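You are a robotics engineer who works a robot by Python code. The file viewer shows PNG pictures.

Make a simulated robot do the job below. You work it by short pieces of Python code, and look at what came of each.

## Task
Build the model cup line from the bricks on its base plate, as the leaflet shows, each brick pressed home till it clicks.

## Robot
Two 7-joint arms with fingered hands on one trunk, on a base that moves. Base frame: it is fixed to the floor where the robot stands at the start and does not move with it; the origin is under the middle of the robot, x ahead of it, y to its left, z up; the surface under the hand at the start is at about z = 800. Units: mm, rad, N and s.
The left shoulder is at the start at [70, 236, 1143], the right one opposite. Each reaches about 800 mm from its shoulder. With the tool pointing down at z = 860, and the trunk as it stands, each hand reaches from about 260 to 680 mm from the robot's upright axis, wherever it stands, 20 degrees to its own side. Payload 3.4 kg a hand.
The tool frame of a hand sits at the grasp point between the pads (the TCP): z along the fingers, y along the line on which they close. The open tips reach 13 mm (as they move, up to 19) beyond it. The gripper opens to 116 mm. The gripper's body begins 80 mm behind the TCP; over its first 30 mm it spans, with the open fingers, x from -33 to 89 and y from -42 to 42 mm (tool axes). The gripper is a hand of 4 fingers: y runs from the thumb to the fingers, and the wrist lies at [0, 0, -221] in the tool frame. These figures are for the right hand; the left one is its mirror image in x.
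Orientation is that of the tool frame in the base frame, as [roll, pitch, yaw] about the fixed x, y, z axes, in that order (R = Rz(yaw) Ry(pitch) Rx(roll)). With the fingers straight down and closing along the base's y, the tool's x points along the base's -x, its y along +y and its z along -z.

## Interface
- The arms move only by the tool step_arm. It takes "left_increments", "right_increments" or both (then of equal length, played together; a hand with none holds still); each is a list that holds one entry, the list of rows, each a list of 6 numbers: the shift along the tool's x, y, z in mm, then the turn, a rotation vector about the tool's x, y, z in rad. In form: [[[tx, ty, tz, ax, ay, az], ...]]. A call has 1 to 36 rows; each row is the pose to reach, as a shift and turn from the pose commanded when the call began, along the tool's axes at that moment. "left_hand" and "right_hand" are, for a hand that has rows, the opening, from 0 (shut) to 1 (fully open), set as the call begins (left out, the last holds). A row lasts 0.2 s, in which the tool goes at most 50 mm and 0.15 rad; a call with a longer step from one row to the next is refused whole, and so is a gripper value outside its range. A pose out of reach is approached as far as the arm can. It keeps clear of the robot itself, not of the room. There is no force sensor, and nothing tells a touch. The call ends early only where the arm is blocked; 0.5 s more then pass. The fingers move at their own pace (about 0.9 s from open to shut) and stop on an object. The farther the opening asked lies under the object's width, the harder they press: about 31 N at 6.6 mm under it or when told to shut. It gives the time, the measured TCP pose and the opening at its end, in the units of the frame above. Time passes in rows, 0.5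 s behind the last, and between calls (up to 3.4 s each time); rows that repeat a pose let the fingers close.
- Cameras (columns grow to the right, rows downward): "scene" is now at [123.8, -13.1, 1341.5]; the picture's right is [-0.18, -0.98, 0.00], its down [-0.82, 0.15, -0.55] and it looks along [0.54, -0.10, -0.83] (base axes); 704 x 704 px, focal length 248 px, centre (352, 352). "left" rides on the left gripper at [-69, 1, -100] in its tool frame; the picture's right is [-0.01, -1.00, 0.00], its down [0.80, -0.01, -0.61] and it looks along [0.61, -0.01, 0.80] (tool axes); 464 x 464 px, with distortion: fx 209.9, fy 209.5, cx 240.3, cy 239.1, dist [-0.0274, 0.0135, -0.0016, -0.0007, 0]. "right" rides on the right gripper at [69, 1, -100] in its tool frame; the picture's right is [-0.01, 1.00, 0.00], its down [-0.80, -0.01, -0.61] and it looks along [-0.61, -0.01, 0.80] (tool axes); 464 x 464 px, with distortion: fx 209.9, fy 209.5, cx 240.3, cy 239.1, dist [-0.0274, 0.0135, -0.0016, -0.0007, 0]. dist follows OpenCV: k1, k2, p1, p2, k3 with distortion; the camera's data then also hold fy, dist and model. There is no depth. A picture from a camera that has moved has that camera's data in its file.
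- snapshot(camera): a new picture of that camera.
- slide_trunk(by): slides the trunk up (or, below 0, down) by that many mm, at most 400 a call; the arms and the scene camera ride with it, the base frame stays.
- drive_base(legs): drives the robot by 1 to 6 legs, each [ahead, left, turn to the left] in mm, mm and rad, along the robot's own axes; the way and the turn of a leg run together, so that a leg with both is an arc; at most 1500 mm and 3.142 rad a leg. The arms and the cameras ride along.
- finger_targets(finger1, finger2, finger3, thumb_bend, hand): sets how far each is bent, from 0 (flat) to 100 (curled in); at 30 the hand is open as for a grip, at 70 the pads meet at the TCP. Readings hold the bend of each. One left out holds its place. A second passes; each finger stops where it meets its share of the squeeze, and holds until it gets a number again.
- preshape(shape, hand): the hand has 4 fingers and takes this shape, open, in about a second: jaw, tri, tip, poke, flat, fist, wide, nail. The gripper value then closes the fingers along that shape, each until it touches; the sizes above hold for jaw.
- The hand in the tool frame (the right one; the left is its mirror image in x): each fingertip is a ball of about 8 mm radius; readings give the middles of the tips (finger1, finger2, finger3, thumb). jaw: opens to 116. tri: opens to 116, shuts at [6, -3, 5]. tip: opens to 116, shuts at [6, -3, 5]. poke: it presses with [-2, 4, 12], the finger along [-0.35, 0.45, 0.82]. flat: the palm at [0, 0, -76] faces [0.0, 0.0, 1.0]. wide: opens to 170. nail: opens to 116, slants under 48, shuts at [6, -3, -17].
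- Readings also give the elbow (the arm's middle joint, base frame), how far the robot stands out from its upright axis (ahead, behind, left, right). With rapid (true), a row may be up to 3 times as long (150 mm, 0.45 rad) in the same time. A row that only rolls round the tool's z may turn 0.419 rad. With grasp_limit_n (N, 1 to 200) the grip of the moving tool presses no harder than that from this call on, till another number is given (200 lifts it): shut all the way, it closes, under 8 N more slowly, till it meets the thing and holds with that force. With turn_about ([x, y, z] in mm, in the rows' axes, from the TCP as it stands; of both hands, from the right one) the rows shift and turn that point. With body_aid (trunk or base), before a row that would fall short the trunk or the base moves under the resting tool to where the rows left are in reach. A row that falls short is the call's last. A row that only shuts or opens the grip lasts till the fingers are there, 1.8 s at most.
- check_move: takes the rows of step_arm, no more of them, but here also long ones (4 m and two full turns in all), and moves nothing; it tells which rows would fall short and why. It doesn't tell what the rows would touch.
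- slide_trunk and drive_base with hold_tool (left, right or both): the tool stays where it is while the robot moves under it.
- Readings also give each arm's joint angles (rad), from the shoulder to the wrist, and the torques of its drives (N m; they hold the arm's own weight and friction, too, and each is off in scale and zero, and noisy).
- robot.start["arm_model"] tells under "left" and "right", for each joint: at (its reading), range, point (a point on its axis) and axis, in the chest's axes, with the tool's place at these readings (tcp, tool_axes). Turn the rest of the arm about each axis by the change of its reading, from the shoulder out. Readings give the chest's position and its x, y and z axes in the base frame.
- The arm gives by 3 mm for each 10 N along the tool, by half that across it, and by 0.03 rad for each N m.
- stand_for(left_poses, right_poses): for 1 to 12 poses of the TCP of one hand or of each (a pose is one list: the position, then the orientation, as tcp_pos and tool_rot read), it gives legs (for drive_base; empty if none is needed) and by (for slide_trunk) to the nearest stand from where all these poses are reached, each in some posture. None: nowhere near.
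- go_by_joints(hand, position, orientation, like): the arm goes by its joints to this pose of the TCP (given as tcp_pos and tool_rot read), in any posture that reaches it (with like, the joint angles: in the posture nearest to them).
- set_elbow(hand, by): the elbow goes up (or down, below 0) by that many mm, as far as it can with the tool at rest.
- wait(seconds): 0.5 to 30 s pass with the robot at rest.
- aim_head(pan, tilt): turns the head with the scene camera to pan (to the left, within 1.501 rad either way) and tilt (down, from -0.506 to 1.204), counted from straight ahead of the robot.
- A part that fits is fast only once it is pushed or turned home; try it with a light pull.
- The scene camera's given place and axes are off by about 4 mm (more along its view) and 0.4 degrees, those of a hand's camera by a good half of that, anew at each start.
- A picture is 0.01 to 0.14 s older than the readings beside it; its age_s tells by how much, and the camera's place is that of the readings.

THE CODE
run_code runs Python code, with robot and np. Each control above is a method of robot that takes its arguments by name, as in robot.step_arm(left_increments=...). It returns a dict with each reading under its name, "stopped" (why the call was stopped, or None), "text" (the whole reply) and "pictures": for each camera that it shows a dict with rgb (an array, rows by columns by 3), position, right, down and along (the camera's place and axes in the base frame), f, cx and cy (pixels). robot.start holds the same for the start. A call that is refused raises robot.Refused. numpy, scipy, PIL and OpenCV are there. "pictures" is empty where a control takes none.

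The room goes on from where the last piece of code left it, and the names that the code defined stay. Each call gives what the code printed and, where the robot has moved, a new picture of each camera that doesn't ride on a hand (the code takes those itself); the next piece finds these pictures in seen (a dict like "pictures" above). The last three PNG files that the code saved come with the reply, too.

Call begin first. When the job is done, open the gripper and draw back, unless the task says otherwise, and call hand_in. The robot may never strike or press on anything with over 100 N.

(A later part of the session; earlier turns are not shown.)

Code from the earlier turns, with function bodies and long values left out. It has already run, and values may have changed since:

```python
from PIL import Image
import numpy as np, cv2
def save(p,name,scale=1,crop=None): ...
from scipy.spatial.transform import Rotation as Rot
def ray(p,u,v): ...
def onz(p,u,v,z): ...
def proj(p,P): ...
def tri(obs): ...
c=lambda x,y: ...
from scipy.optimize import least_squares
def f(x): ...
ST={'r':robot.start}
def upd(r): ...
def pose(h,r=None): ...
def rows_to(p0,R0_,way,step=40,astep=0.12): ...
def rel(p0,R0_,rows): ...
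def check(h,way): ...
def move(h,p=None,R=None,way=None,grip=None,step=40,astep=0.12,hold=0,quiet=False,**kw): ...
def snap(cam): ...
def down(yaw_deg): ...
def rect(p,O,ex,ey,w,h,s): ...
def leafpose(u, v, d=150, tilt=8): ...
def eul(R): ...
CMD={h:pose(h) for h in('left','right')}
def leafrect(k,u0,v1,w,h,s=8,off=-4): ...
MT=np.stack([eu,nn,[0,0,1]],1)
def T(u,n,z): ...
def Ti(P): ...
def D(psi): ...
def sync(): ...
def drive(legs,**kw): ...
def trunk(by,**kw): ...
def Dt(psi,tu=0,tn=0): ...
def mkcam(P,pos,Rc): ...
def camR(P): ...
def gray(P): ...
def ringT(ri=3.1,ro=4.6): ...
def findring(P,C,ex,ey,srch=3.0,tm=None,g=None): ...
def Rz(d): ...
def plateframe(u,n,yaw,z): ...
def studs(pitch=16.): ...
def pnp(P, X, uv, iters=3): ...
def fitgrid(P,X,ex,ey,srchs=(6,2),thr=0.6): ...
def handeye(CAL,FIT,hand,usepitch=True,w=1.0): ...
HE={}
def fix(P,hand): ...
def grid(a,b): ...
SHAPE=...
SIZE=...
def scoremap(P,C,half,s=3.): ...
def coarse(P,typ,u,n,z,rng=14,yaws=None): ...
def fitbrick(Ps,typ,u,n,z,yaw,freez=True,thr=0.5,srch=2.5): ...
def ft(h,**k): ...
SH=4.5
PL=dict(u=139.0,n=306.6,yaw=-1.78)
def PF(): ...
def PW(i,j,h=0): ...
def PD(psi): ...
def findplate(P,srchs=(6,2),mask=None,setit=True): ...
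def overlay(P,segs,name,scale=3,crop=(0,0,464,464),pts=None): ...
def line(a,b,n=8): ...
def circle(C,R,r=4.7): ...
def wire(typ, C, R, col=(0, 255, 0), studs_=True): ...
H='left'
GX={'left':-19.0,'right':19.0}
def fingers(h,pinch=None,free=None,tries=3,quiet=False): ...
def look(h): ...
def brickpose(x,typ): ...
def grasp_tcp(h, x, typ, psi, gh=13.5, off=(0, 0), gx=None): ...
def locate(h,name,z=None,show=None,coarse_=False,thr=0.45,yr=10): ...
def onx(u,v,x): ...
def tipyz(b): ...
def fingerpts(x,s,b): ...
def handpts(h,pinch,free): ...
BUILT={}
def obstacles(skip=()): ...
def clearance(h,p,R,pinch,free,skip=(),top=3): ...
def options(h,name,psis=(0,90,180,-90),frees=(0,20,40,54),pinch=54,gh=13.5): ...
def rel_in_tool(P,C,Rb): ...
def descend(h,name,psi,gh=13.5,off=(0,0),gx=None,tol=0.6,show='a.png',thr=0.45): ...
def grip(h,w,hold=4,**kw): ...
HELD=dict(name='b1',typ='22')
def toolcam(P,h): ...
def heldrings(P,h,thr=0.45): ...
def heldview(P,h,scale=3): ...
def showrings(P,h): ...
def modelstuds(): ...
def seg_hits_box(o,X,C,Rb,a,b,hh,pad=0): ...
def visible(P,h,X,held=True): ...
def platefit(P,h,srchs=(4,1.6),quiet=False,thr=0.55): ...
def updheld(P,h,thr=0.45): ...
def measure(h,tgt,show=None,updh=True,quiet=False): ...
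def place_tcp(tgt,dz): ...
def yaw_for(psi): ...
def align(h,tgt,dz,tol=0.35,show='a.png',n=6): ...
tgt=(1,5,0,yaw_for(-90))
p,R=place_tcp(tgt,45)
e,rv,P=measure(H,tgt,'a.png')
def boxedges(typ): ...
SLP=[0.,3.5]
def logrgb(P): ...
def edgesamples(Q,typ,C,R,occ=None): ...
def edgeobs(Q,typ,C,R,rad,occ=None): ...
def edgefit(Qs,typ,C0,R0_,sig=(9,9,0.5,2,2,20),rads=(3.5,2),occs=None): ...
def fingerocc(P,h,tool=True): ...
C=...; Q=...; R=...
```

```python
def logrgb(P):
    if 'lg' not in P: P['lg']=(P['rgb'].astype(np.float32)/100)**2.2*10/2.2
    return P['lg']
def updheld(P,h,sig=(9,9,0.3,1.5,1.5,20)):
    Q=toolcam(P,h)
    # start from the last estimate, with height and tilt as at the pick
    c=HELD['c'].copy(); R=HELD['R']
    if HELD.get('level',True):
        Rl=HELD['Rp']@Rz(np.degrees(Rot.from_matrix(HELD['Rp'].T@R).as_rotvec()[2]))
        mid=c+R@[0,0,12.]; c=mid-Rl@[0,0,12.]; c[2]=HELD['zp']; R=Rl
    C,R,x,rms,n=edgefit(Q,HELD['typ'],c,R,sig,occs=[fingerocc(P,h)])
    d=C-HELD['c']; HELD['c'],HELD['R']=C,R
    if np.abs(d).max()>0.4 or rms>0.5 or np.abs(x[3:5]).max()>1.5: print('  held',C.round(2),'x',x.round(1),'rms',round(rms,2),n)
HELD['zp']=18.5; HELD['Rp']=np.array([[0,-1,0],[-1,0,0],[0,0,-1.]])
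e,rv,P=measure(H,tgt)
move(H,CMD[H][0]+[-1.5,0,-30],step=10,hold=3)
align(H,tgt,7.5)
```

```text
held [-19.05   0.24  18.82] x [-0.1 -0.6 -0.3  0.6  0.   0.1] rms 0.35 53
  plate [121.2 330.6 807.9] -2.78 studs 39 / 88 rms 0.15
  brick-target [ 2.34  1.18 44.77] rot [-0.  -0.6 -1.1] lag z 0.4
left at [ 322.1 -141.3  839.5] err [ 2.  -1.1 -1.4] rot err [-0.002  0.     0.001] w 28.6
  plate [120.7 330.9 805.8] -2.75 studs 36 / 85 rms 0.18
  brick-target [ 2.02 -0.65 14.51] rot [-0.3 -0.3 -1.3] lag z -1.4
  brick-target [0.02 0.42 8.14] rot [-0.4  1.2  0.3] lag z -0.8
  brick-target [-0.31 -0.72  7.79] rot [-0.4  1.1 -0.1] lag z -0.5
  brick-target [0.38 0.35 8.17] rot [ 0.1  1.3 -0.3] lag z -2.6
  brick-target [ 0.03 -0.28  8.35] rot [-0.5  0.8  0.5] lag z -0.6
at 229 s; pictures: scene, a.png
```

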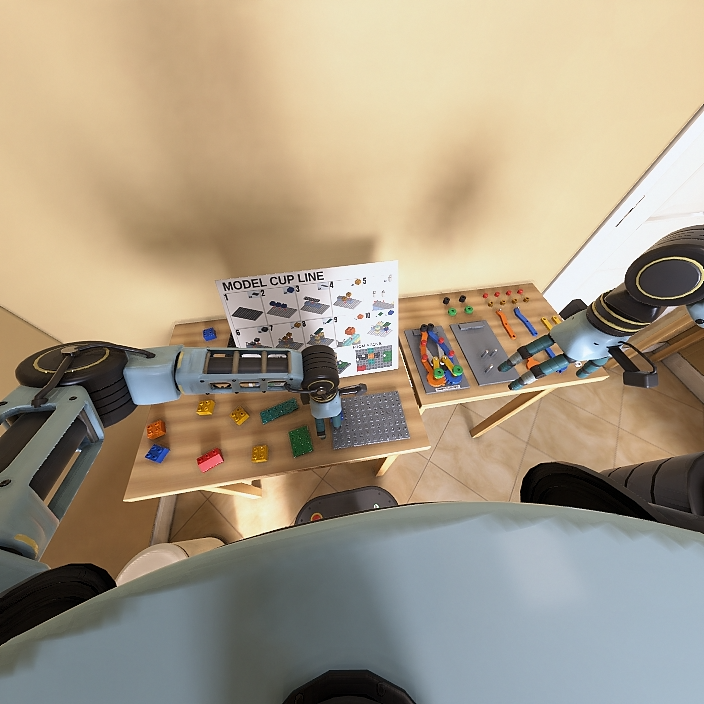

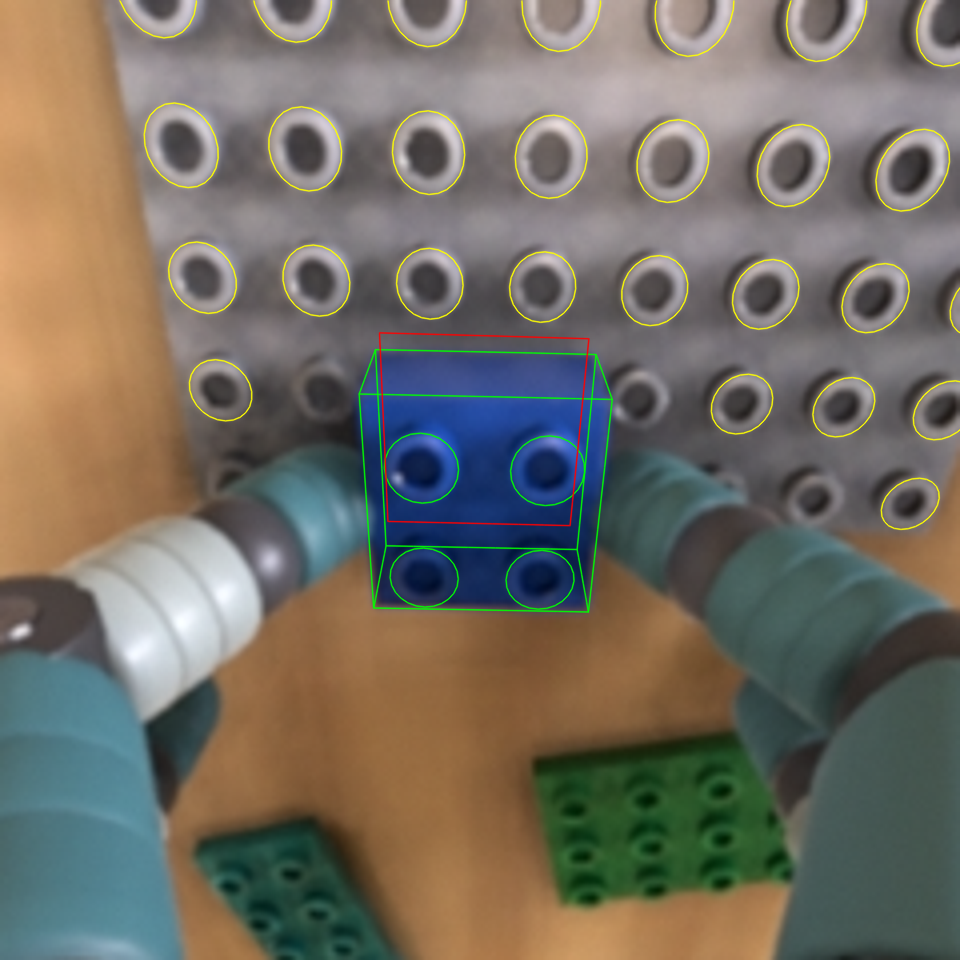

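```python
ims=[]
for k,d in enumerate((3,2,2,2,2)):
    r=move(H,CMD[H][0]-[0,0,d],step=2,hold=2,quiet=True); e,rv,P=measure(H,tgt,'a.png',quiet=True); print('     ',r['left_joint torques'],r['left_fingertips'][0],r['left_fingertips'][3])
    ims.append(heldview(P,H,2))
Image.fromarray(np.hstack(ims)).save('b.png')
```

```text
held [-18.74   0.24  18.92] x [-0.1 -0.3 -0.4 -1.6  0.  -0.2] rms 0.28 53
  brick-target [0.51 0.02 5.69] rot [-0.3  1.7  0.2] lag z 0.4
      [10.72, -0.83, 5.84, 2.64, -0.01, -0.06, -0.04] [-18.5, 22.6, 4.7] [-19.8, -22.4, 5.3]
  held [-18.62   0.26  18.64] x [-0.  -0.5 -0.1 -1.7  0.1 -0.3] rms 0.29 53
  brick-target [-0.23  0.48  3.68] rot [-0.3  1.7 -0.2] lag z -0.2
      [10.06, -0.76, 5.31, 3.17, 0.12, 0.01, -0.08] [-18.5, 22.6, 4.7] [-19.8, -22.4, 5.3]
  brick-target [-0.39  0.47  2.79] rot [ 0.   0.8 -0.5] lag z 0.2
      [9.36, -0.15, 4.81, 2.37, 0.04, -0.08, -0.06] [-18.5, 22.6, 4.7] [-19.8, -22.4, 5.3]
  held [-18.46   0.26  17.33] x [-0.1 -0.3  1.2 -0.7  0.5 -0. ] rms 0.24 55
  brick-target [-0.53  0.46  2.37] rot [ 0.2  0.5 -0.5] lag z 0.3
      [9.13, -1.0, 4.53, 2.07, -0.05, -0.01, -0.04] [-18.9, 20.2, 4.9] [-19.8, -22.4, 5.3]
  held [-18.32   0.15  15.99] x [-0.  -0.3  2.5 -0.8  0.4  0.2] rms 0.24 56
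  brick-target [-0.65  0.33  1.87] rot [ 0.1  0.5 -0.3] lag z 1.0
      [9.04, -0.97, 3.94, 1.96, -0.07, 0.02, -0.03] [-18.9, 20.2, 4.9] [-19.8, -22.4, 5.3]
at 233 s; pictures: scene, a.png, b.png
```

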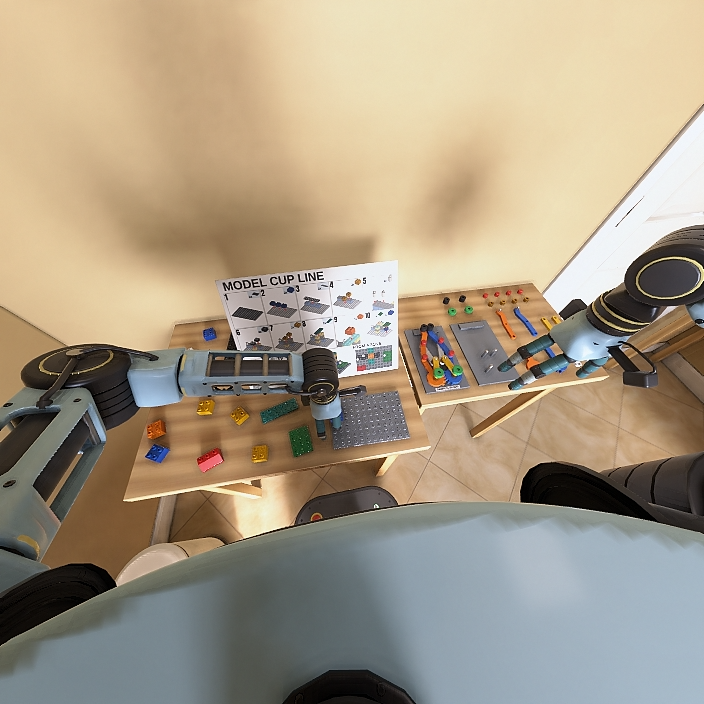

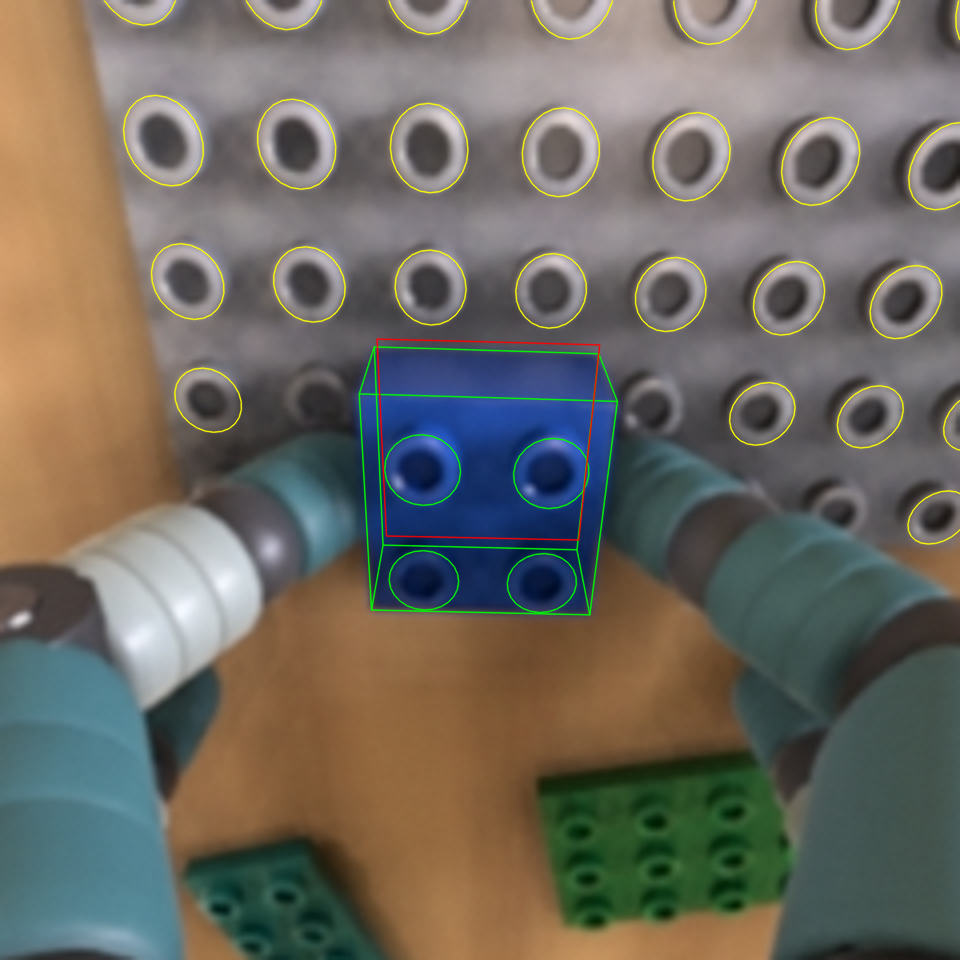

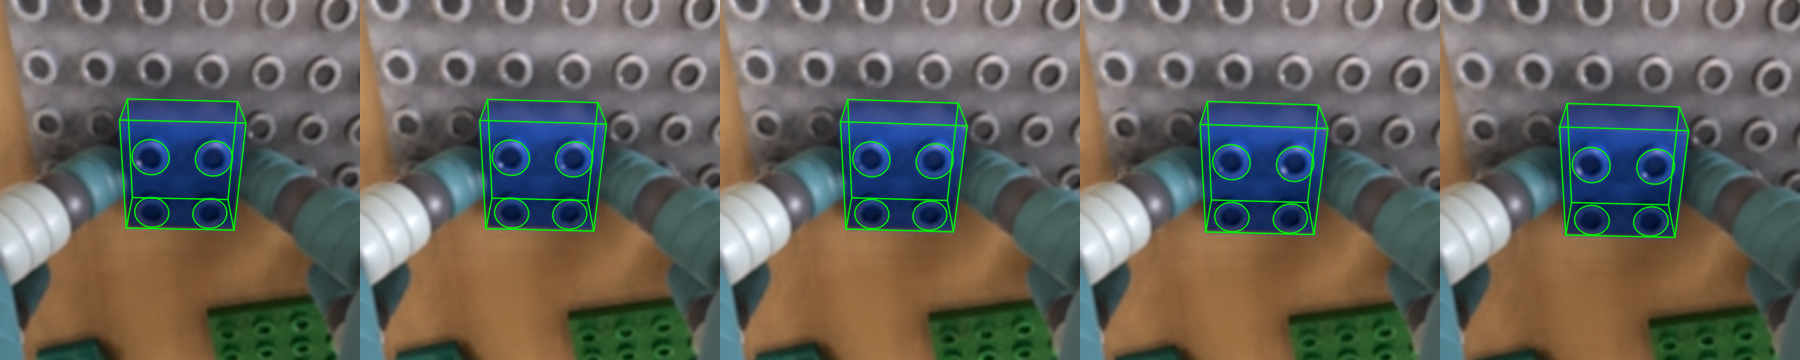

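```python
def seated(h,typ,tgt,show='a.png',dz0=1.5,P=None,quiet=False,extra=None):
    # measure a free-standing brick on the model
    i,j,h0,yaw=tgt; P=P or look(h); Q,info=platefit(P,h,quiet=True); c0,Rp=PF()
    Pq=dict(P); t,Rc=HE[h]; Rt=camR(Q)@Rc.T; pt=Q['position']-Rt@t; Pq['tcp']=(pt,Rt)
    fo=fingerocc(Pq,h,False); o=Q['position']
    def occ(X):
        ok=fo(X)
        for nme,(ty,i2,j2,h2,y2) in BUILT.items():
            if (ty,i2,j2,h2)==(typ,i,j,h0): continue
            a,b,hh=SIZE[ty]; ok&=~seg_hits_box(o,X,PW(i2,j2,h2),Rp@Rz(y2),a*8,b*8,hh+(SH if h2>=h0 else 0),0.3)
        return ok
    C,R,x,rms,n=edgefit(Q,typ,PW(i,j,h0+dz0),Rp@Rz(yaw),(9,9,9,5,5,20),occs=[occ])
    e=Rp.T@(C-PW(i,j,h0))
    # height from the rings, if the brick stands on its studs
    hh=SIZE[typ][2]; X=PW(i,j,h0+hh+SH)+SHAPE[typ]@(Rp@Rz(yaw)).T; hs=[]
    for Xk,v in zip(X,occ(X+[0,0,0.5])):
        a=findring(Q,Xk+[0,0,dz0],Rp[:,0],Rp[:,1],3) if v else None
        if a is not None and a[1]>0.5:
            d=proj(Q,Xk+[0,0,1])[0]-proj(Q,Xk)[0]; hs.append(round(float((a[0]-proj(Q,Xk)[0])@d/(d@d)),1))
    print('  sits',e.round(2),'rot',x[3:].round(1),'rms',round(rms,2),n,'ring heights',hs,'studs',info[2])
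    if show:
        uv=proj(Q,C+[0,0,10])[0].astype(int); w=max(60,int(max(SIZE[typ][:2])*17)); w=min(w,150); x0,y0=np.clip(uv-w,0,464-2*w)
        overlay(Q,wire(typ,PW(i,j,h0),Rp@Rz(yaw),(255,0,0)),show,420/w,(x0,y0,x0+2*w,y0+2*w))
    if info[2]>=12: PL.update(u=info[0][0],n=info[0][1],yaw=info[1])
    return e,x,P
HELD_old=HELD; HELD={}
move(H,CMD[H][0]+[0,0,1],hold=1,quiet=True)
grip(H,46)
e,x,P=seated(H,'22',tgt,'a.png',3)
move(H,CMD[H][0]+[0,0,32],step=10,hold=2,quiet=True)
e,x,P=seated(H,'22',tgt,'b.png',3)
grip(H,0,hold=5)
```

```text
grip 46 -> 34.6 [[-18.7, 22.4, 4.9], [18.9, 33.0, 4.6], [19.7, -32.6, 4.3], [-19.8, -22.4, 5.3]] z 825.2
  sits [-0.49  0.56  2.45] rot [-0.9  0.8 -0.7] rms 0.24 56 ring heights [2.7, 2.6, 2.9, 2.6] studs 31
  sits [ 2.54 -0.29  3.67] rot [ 4.4 -0.  -2.8] rms 0.52 32 ring heights [-0.2] studs 42
grip 0 -> 19.4 [[-18.7, 23.1, 4.7], [19.3, 12.0, 3.7], [19.4, -7.6, 5.3], [-18.6, -22.4, 5.5]] z 855.3
at 241 s; pictures: scene, a.png, b.png
```

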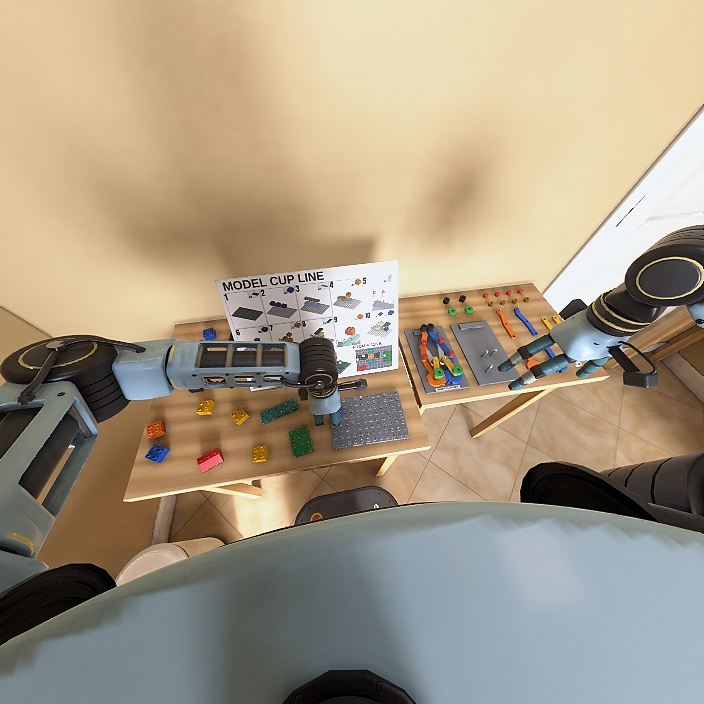

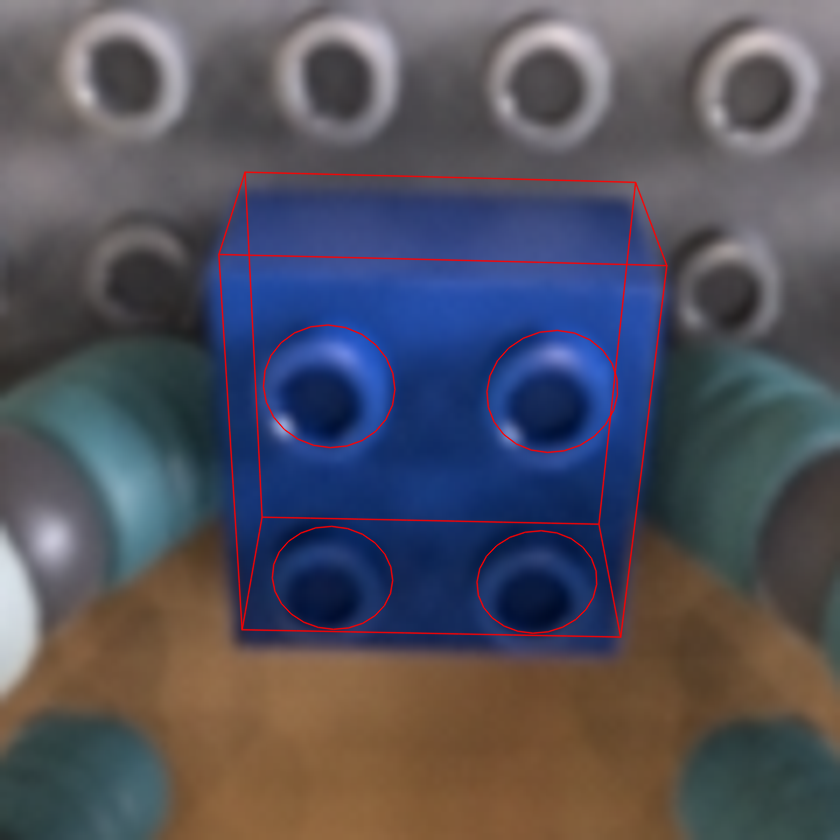

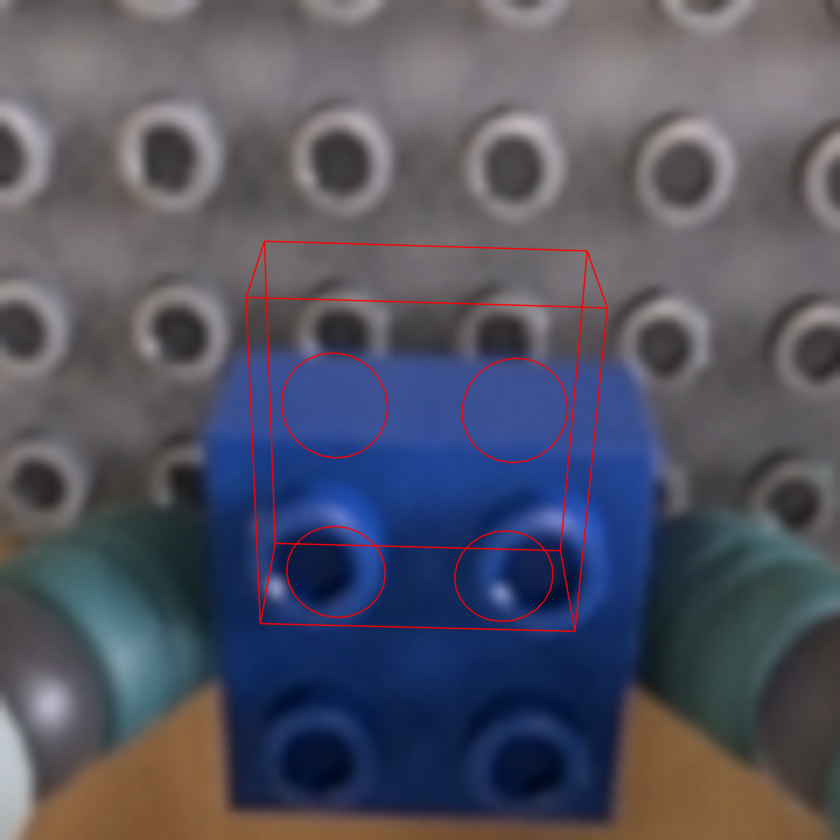

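```python
HELD=HELD_old; HELD['zp']=15.5
P=look(H); updheld(P,H,(9,9,3,3,3,20)); print(HELD['c']); HELD['zp']=HELD['c'][2]
move(H,CMD[H][0]+[0,0,-22],step=10,hold=3,quiet=True)
align(H,tgt,7.5)
for k,d in enumerate((3,2,1.5)):
    r=move(H,CMD[H][0]-[0,0,d],step=2,hold=2,quiet=True); e,rv,P=measure(H,tgt,'a.png',quiet=True); print('     ',r['left_joint torques'],r['left_fingertips'][0],r['left_fingertips'][3])
```

```text
held [-18.76   0.59  15.55] x [-0.5  0.3 -0.1  0.6  0.1 -0.2] rms 0.29 54
[-18.762   0.588  15.552]
  held [-18.37   0.84  14.44] x [-0.3 -0.3  1.1 -1.1 -1.2  0.5] rms 0.44 55
  plate [119.6 331.1 805.8] -2.87 studs 36 / 85 rms 0.23
  brick-target [-0.22  0.01 12.43] rot [-1.5  1.2  0.1] lag z -2.5
  brick-target [0.25 0.09 7.88] rot [-0.9  1.2 -0.1] lag z -0.6
  held [-18.21   0.96  14.5 ] x [ 0.1 -0.4  1.  -2.1 -0.7 -0.1] rms 0.33 55
  brick-target [-0.31  0.23  4.89] rot [-1.1  2.  -0.1] lag z -0.0
      [10.17, -1.25, 5.55, 2.57, -0.04, 0.02, -0.07] [-19.1, 21.2, 4.4] [-18.9, -19.5, 2.9]
  held [-18.32   1.    14.47] x [ 0.1 -0.3  1.1 -1.6 -0.5 -0.1] rms 0.25 55
  brick-target [-0.4   0.29  3.5 ] rot [-0.8  1.6 -0.2] lag z -1.5
      [10.69, -1.36, 5.97, 2.87, 0.02, 0.04, -0.07] [-19.1, 21.2, 4.4] [-18.9, -19.5, 2.9]
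  brick-target [-0.6   0.59  2.68] rot [-0.5  1.1 -0.4] lag z -0.0
      [10.09, -0.35, 5.04, 2.91, 0.1, -0.06, -0.08] [-18.9, 20.8, 3.6] [-18.9, -19.5, 2.9]
at 245 s; pictures: scene, a.png
```

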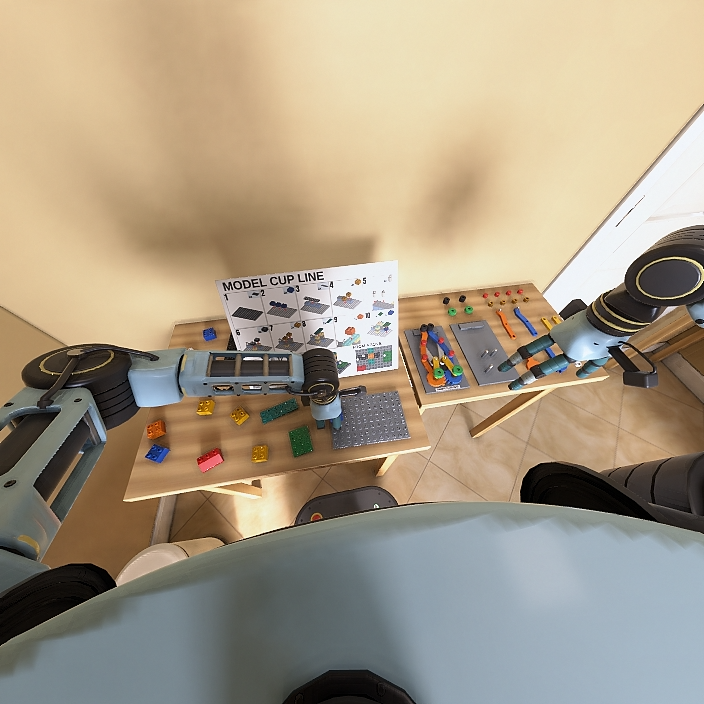

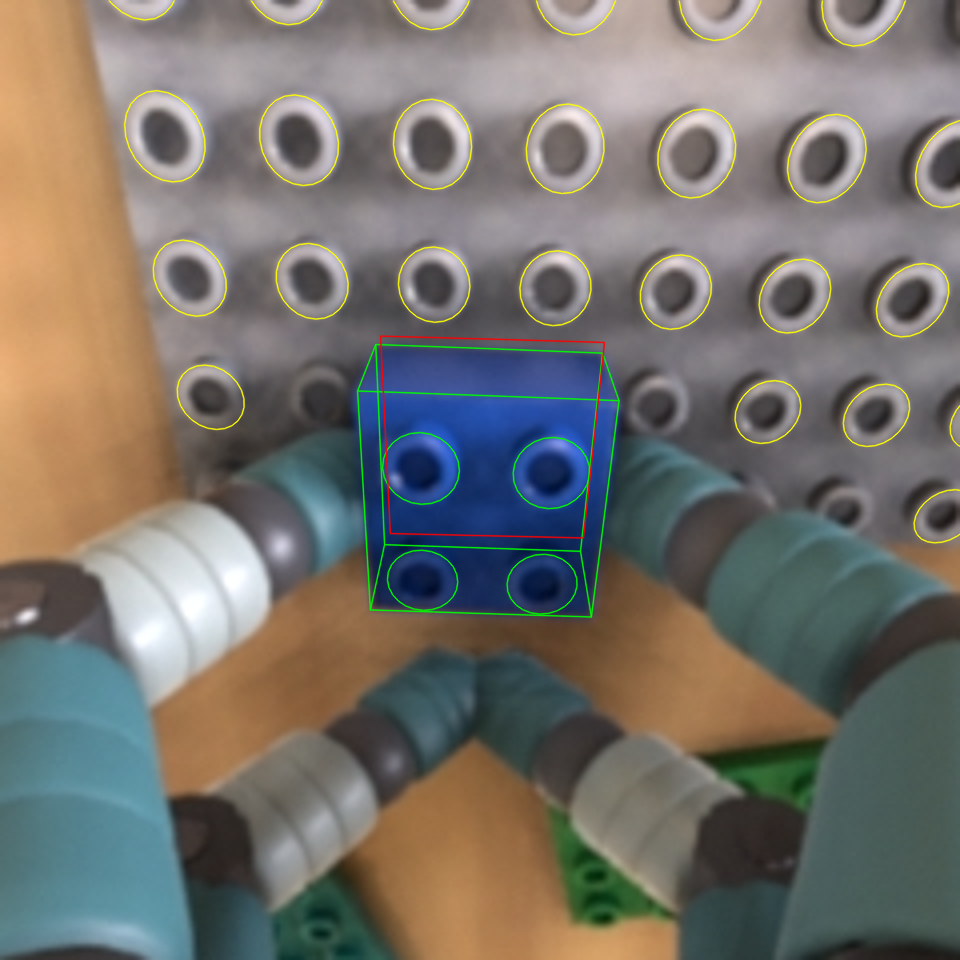

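```python
def isopen(h,half):
    t=np.array(ST['r'][h+'_fingertips']); return min(abs(t[0,1]),abs(t[3,1]))>half+8+2
grip(H,46); assert isopen(H,16)
HELD={}
e,x,P=seated(H,'22',tgt,'a.png',3)
move(H,CMD[H][0]+[0,0,32],step=10,hold=2,quiet=True)
e,x,P=seated(H,'22',tgt,'b.png',3)
grip(H,0,hold=5)
```

```text
grip 46 -> 45.7 [[-18.3, 31.0, 3.8], [18.8, 31.0, 5.4], [19.0, -30.8, 5.3], [-19.0, -31.0, 4.7]] z 823.4
  sits [-0.64  0.52  2.95] rot [-1.4 -0.7 -0.6] rms 0.22 56 ring heights [3.2, 3.0, 3.5, 3.1] studs 30
  sits [-0.67  0.52  3.18] rot [-2.3 -0.6 -0.4] rms 0.3 58 ring heights [3.3, 3.0, 3.3, 3.1] studs 40
grip 0 -> 0.1 [[-19.3, 6.9, 3.7], [19.1, 5.2, 3.6], [18.9, -4.0, 4.4], [-18.6, -2.2, 3.5]] z 855.2
at 252 s; pictures: scene, a.png, b.png
```

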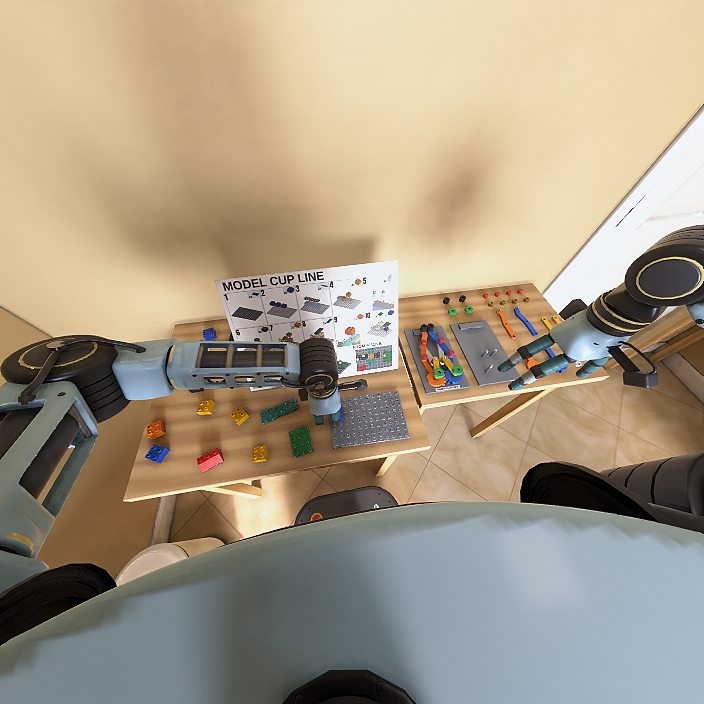

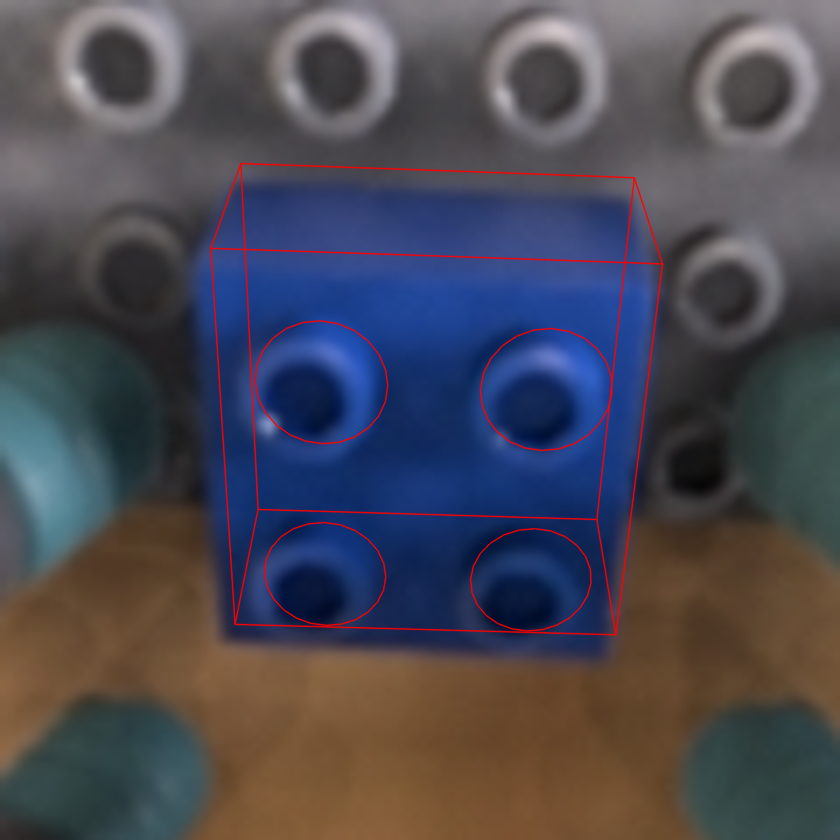

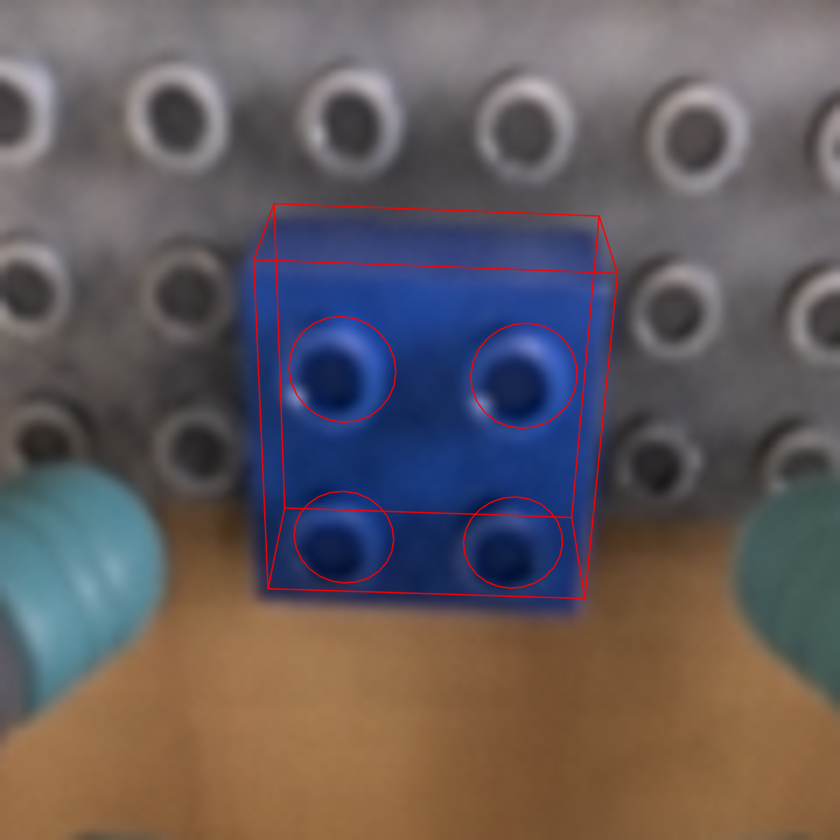

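```python
grip(H,10,hold=3); grip(H,1,hold=3)
R=PD(-90); C=PW(1,5,0); bias=CMD[H][0]-pose(H)[0]; bias[2]=0
z0=C[2]+36
p=C-R@np.array([GX[H],0,0]); p[2]=z0
move(H,p+bias+[0,0,7],R,step=5,hold=2)
for d in (3,1,-1,-3,-5,-7):
    r=move(H,p+bias+[0,0,d],R,step=2,hold=2,quiet=True); print(d,'z-z0',round(r['left_tcp_pos'][2]-z0,1),r['left_joint torques'],r['left_fingertips'][0],r['left_fingertips'][3])
    e,x,P=seated(H,'22',tgt,'a.png',1.5)
```

```text
grip 10 -> 9.3 [[-19.1, 13.1, 3.8], [18.6, 13.5, 5.0], [19.1, -13.2, 4.7], [-18.8, -12.5, 5.4]] z 855.2
grip 1 -> 0.0 [[-19.3, 5.4, 4.6], [18.8, 4.0, 3.9], [19.0, -4.8, 4.4], [-19.3, -3.2, 2.8]] z 855.2
left at [ 324.6 -139.7  849.5] err [ 1.1 -0.3 -0.9] rot err [0.006 0.001 0.004] w 0.0
3 z-z0 3.6 [9.15, -1.17, 5.36, 2.01, 0.01, -0.24, -0.08] [-19.3, 5.4, 4.6] [-19.3, -3.2, 2.8]
  sits [-0.75  0.59  3.09] rot [-2.4 -0.6 -1.3] rms 0.37 40 ring heights [2.3, 2.5] studs 41
1 z-z0 2.2 [8.55, -1.03, 4.17, 2.78, 0.04, -0.24, -0.04] [-19.3, 5.4, 4.6] [-19.3, -3.2, 2.8]
  sits [-0.52  0.36  3.35] rot [-2.3 -0.4  0.8] rms 0.42 40 ring heights [1.8, 2.0] studs 40
-1 z-z0 1.5 [6.59, -0.97, 2.7, 3.08, 0.79, -0.33, -0.12] [-19.3, 5.4, 4.6] [-19.3, -3.2, 2.8]
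  sits [-0.36  0.38  3.09] rot [-2.1 -1.7  1.3] rms 0.35 40 ring heights [0.5, 0.5] studs 42
-3 z-z0 -0.3 [5.55, -2.12, 2.77, 2.78, 0.75, -0.55, -0.14] [-19.3, 5.4, 4.6] [-19.3, -3.2, 2.8]
  sits [-0.36  0.59  1.1 ] rot [-0.6 -2.5 -0.2] rms 0.39 40 ring heights [0.6, 0.8] studs 41
-5 z-z0 0.6 [5.42, -1.63, 1.93, 1.67, 0.45, -0.78, -0.11] [-18.6, 5.1, 3.9] [-19.0, -4.1, 4.0]
  sits [-0.26  0.61  1.04] rot [-1.2 -1.  -1. ] rms 0.57 40 ring heights [0.3, 0.4] studs 41
-7 z-z0 -2.8 [4.66, -0.8, 0.98, 2.0, 0.3, -0.74, -0.16] [-19.3, 4.5, 2.0] [-19.0, -4.1, 4.0]
  sits [-0.32  0.6   0.07] rot [-1.1  0.9 -1. ] rms 0.42 40 ring heights [-0.1, 0.2] studs 40
at 261 s; pictures: scene, a.png
```

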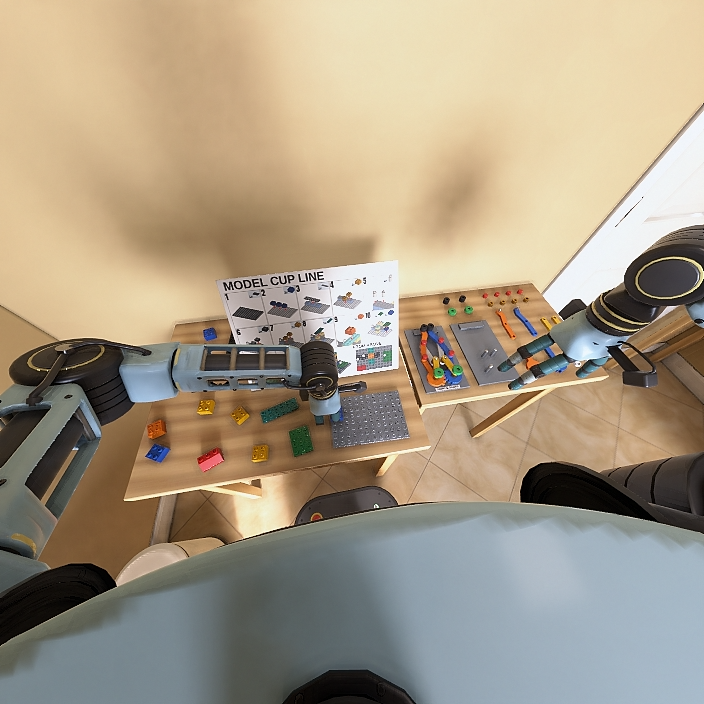

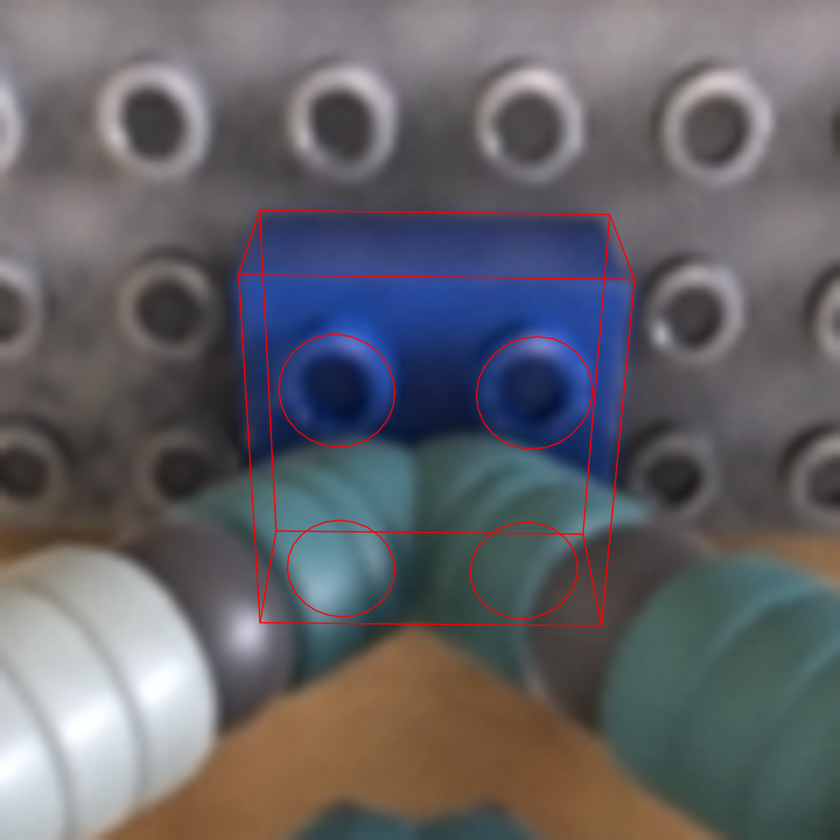

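```python
for d in (-9,-11,-13):
    r=move(H,p+bias+[0,0,d],R,step=2,hold=2,quiet=True); print(d,'z-z0',round(r['left_tcp_pos'][2]-z0,1),r['left_joint torques'],r['left_fingertips'][0],r['left_fingertips'][3])
    e,x,P=seated(H,'22',tgt,'b.png',0.3)
move(H,p+bias+[0,0,12],R,step=6,hold=1); grip(H,46)
e,x,P=seated(H,'22',tgt,'a.png',0.3)
```

```text
-9 z-z0 -3.2 [3.51, 0.12, 0.04, 1.47, 0.37, -0.41, -0.19] [-19.3, 4.5, 3.5] [-19.0, -4.1, 4.0]
  sits [-0.38  0.61 -0.11] rot [-0.9  1.5 -0.6] rms 0.36 40 ring heights [-0.7, -0.2] studs 39
-11 z-z0 -3.3 [1.26, -0.45, -2.35, 1.29, 0.59, -0.4, -0.12] [-19.3, 4.5, 3.5] [-19.0, -4.1, 4.0]
  sits [-0.32  0.71 -0.13] rot [-0.8  1.8 -0.6] rms 0.32 40 ring heights [-0.4, 0.1] studs 41
-13 z-z0 -2.2 [0.59, -0.29, -2.96, 1.06, 0.7, -0.39, -0.07] [-19.3, 4.5, 3.5] [-19.0, -5.0, 3.5]
  sits [-0.28  0.6   0.14] rot [-0.9  1.3 -0.6] rms 0.52 41 ring heights [-0.5, 0.2] studs 41
left at [ 324.6 -140.2  854.9] err [ 1.1 -0.8 -0.5] rot err [0.004 0.002 0.001] w 0.0
grip 46 -> 45.7 [[-18.2, 30.8, 4.8], [19.1, 31.2, 4.4], [19.1, -30.7, 4.8], [-19.2, -31.5, 4.8]] z 854.8
  sits [-0.48  0.55 -0.51] rot [-1.2  1.2 -0.7] rms 0.25 58 ring heights [-0.8, -0.7, -0.4, -0.3] studs 40
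at 267 s; pictures: scene, b.png, a.png
```

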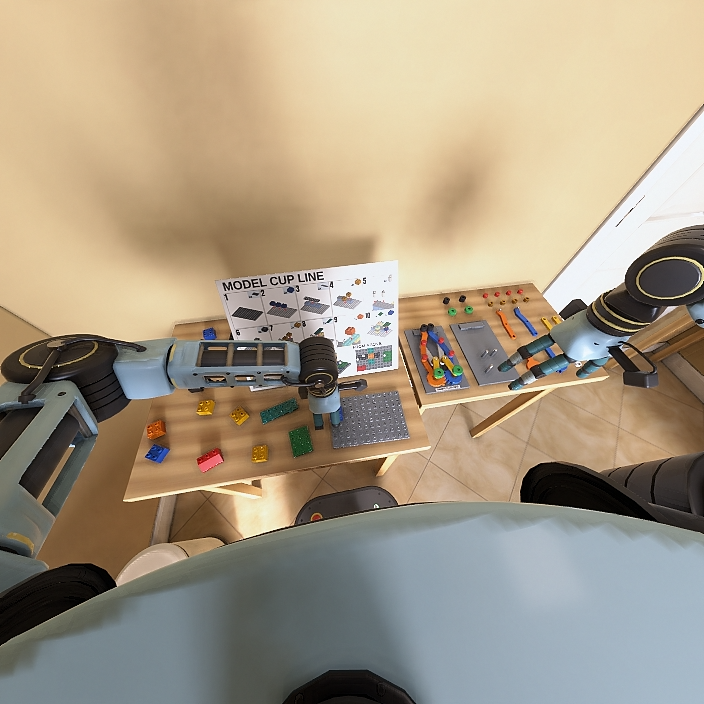

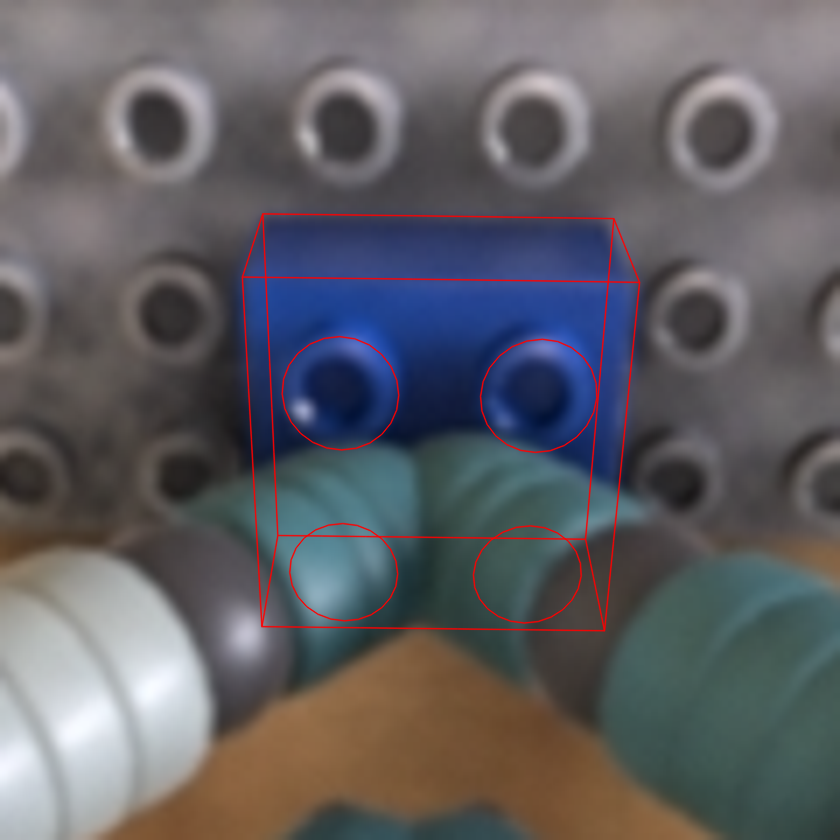

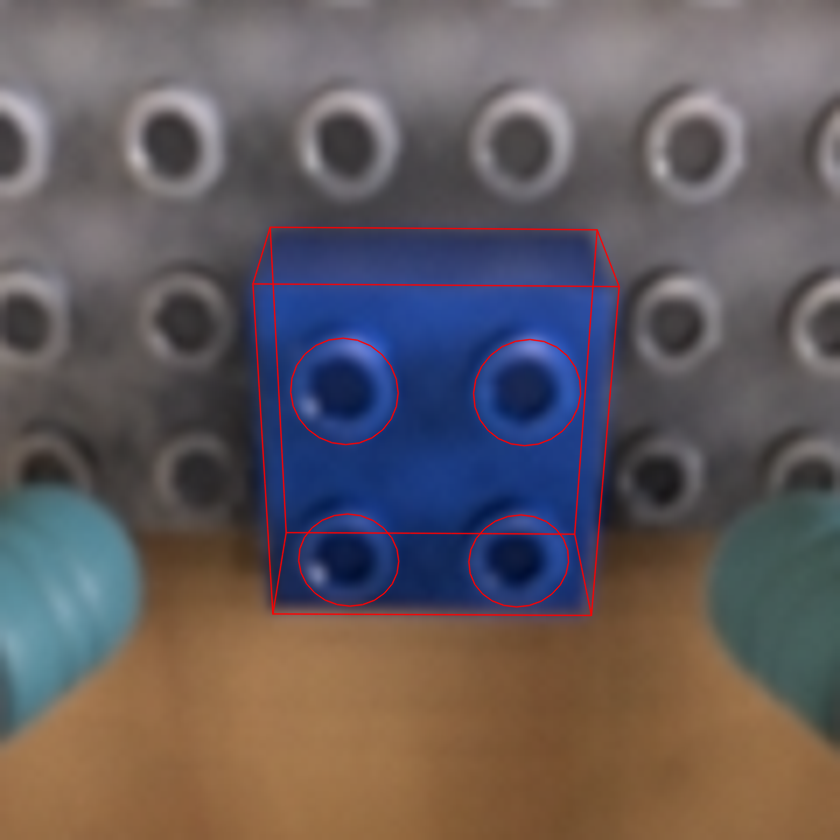

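```python
pp=C-R@np.array([GX[H],0,0]); pp[2]=C[2]+19
move(H,pp+bias,R,step=8,hold=3)
e,x,P=seated(H,'22',tgt,None,0.3); platefit(P,H)
grip(H,26)
e,x,P=seated(H,'22',tgt,None,0.3); platefit(P,H)
r=move(H,CMD[H][0]+[0,0,5],step=1.5,hold=3)
e,x,P=seated(H,'22',tgt,'a.png',0.3); Q,_=platefit(P,H)
print('plate tilt',np.degrees(Rot.from_matrix(camR(P)@camR(Q).T).as_rotvec())@MT)
r=move(H,CMD[H][0]-[0,0,5],step=1.5,hold=3); grip(H,46); assert isopen(H,16)
move(H,CMD[H][0]+[0,0,35],step=10,hold=2)
e,x,P=seated(H,'22',tgt,'b.png',0.3); Q,_=platefit(P,H)
```

```text
left at [ 324.7 -139.7  824.6] err [ 1.2 -0.3 -1.8] rot err [0.002 0.001 0.001] w 45.7
  sits [-0.61  0.66 -0.71] rot [-1.   1.6 -0.8] rms 0.17 56 ring heights [-0.5, -0.5, -0.2, -0.2] studs 29
  plate [120.4 330.9 806.5] -3.3 studs 28 / 90 rms 0.21
grip 26 -> 24.7 [[-19.1, 23.0, 5.0], [18.7, 17.7, 3.7], [19.0, -15.1, 3.9], [-19.2, -22.1, 5.2]] z 825.0
  sits [-0.47  0.59 -0.3 ] rot [-0.9  1.  -0.8] rms 0.25 56 ring heights [-0.1, -0.6, -0.1, -0.3] studs 29
  plate [120.4 331.4 806.5] -3.5 studs 29 / 89 rms 0.2
left at [ 324.2 -139.6  830.2] err [ 0.7 -0.2 -1.2] rot err [0.003 0.    0.001] w 24.6
  sits [-0.45  0.52 -0.58] rot [-0.9  0.9 -0.5] rms 0.33 55 ring heights [-0.4, -0.5, -0.3, -0.5] studs 28
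  plate [120.3 331.  809.2] -3.43 studs 28 / 91 rms 0.14
plate tilt [ 0.268  1.329 -0.002]
left at [ 325.3 -139.6  826.1] err [ 1.8 -0.2 -0.3] rot err [0.003 0.003 0.001] w 24.6
grip 46 -> 46.4 [[-18.5, 30.9, 4.7], [19.8, 30.5, 3.8], [19.6, -31.2, 4.6], [-18.6, -30.4, 4.5]] z 824.8
left at [ 326.  -139.5  859.1] err [ 2.5 -0.1 -2.3] rot err [0.002 0.001 0.001] w 46.4
  sits [-0.77  0.52 -1.  ] rot [-1.7  0.9 -0.6] rms 0.3 60 ring heights [-0.5, -0.4, -0.3, -0.0] studs 40
  plate [119.9 332.9 806.5] -3.53 studs 40 / 94 rms 0.18
at 277 s; pictures: scene, a.png, b.png
```

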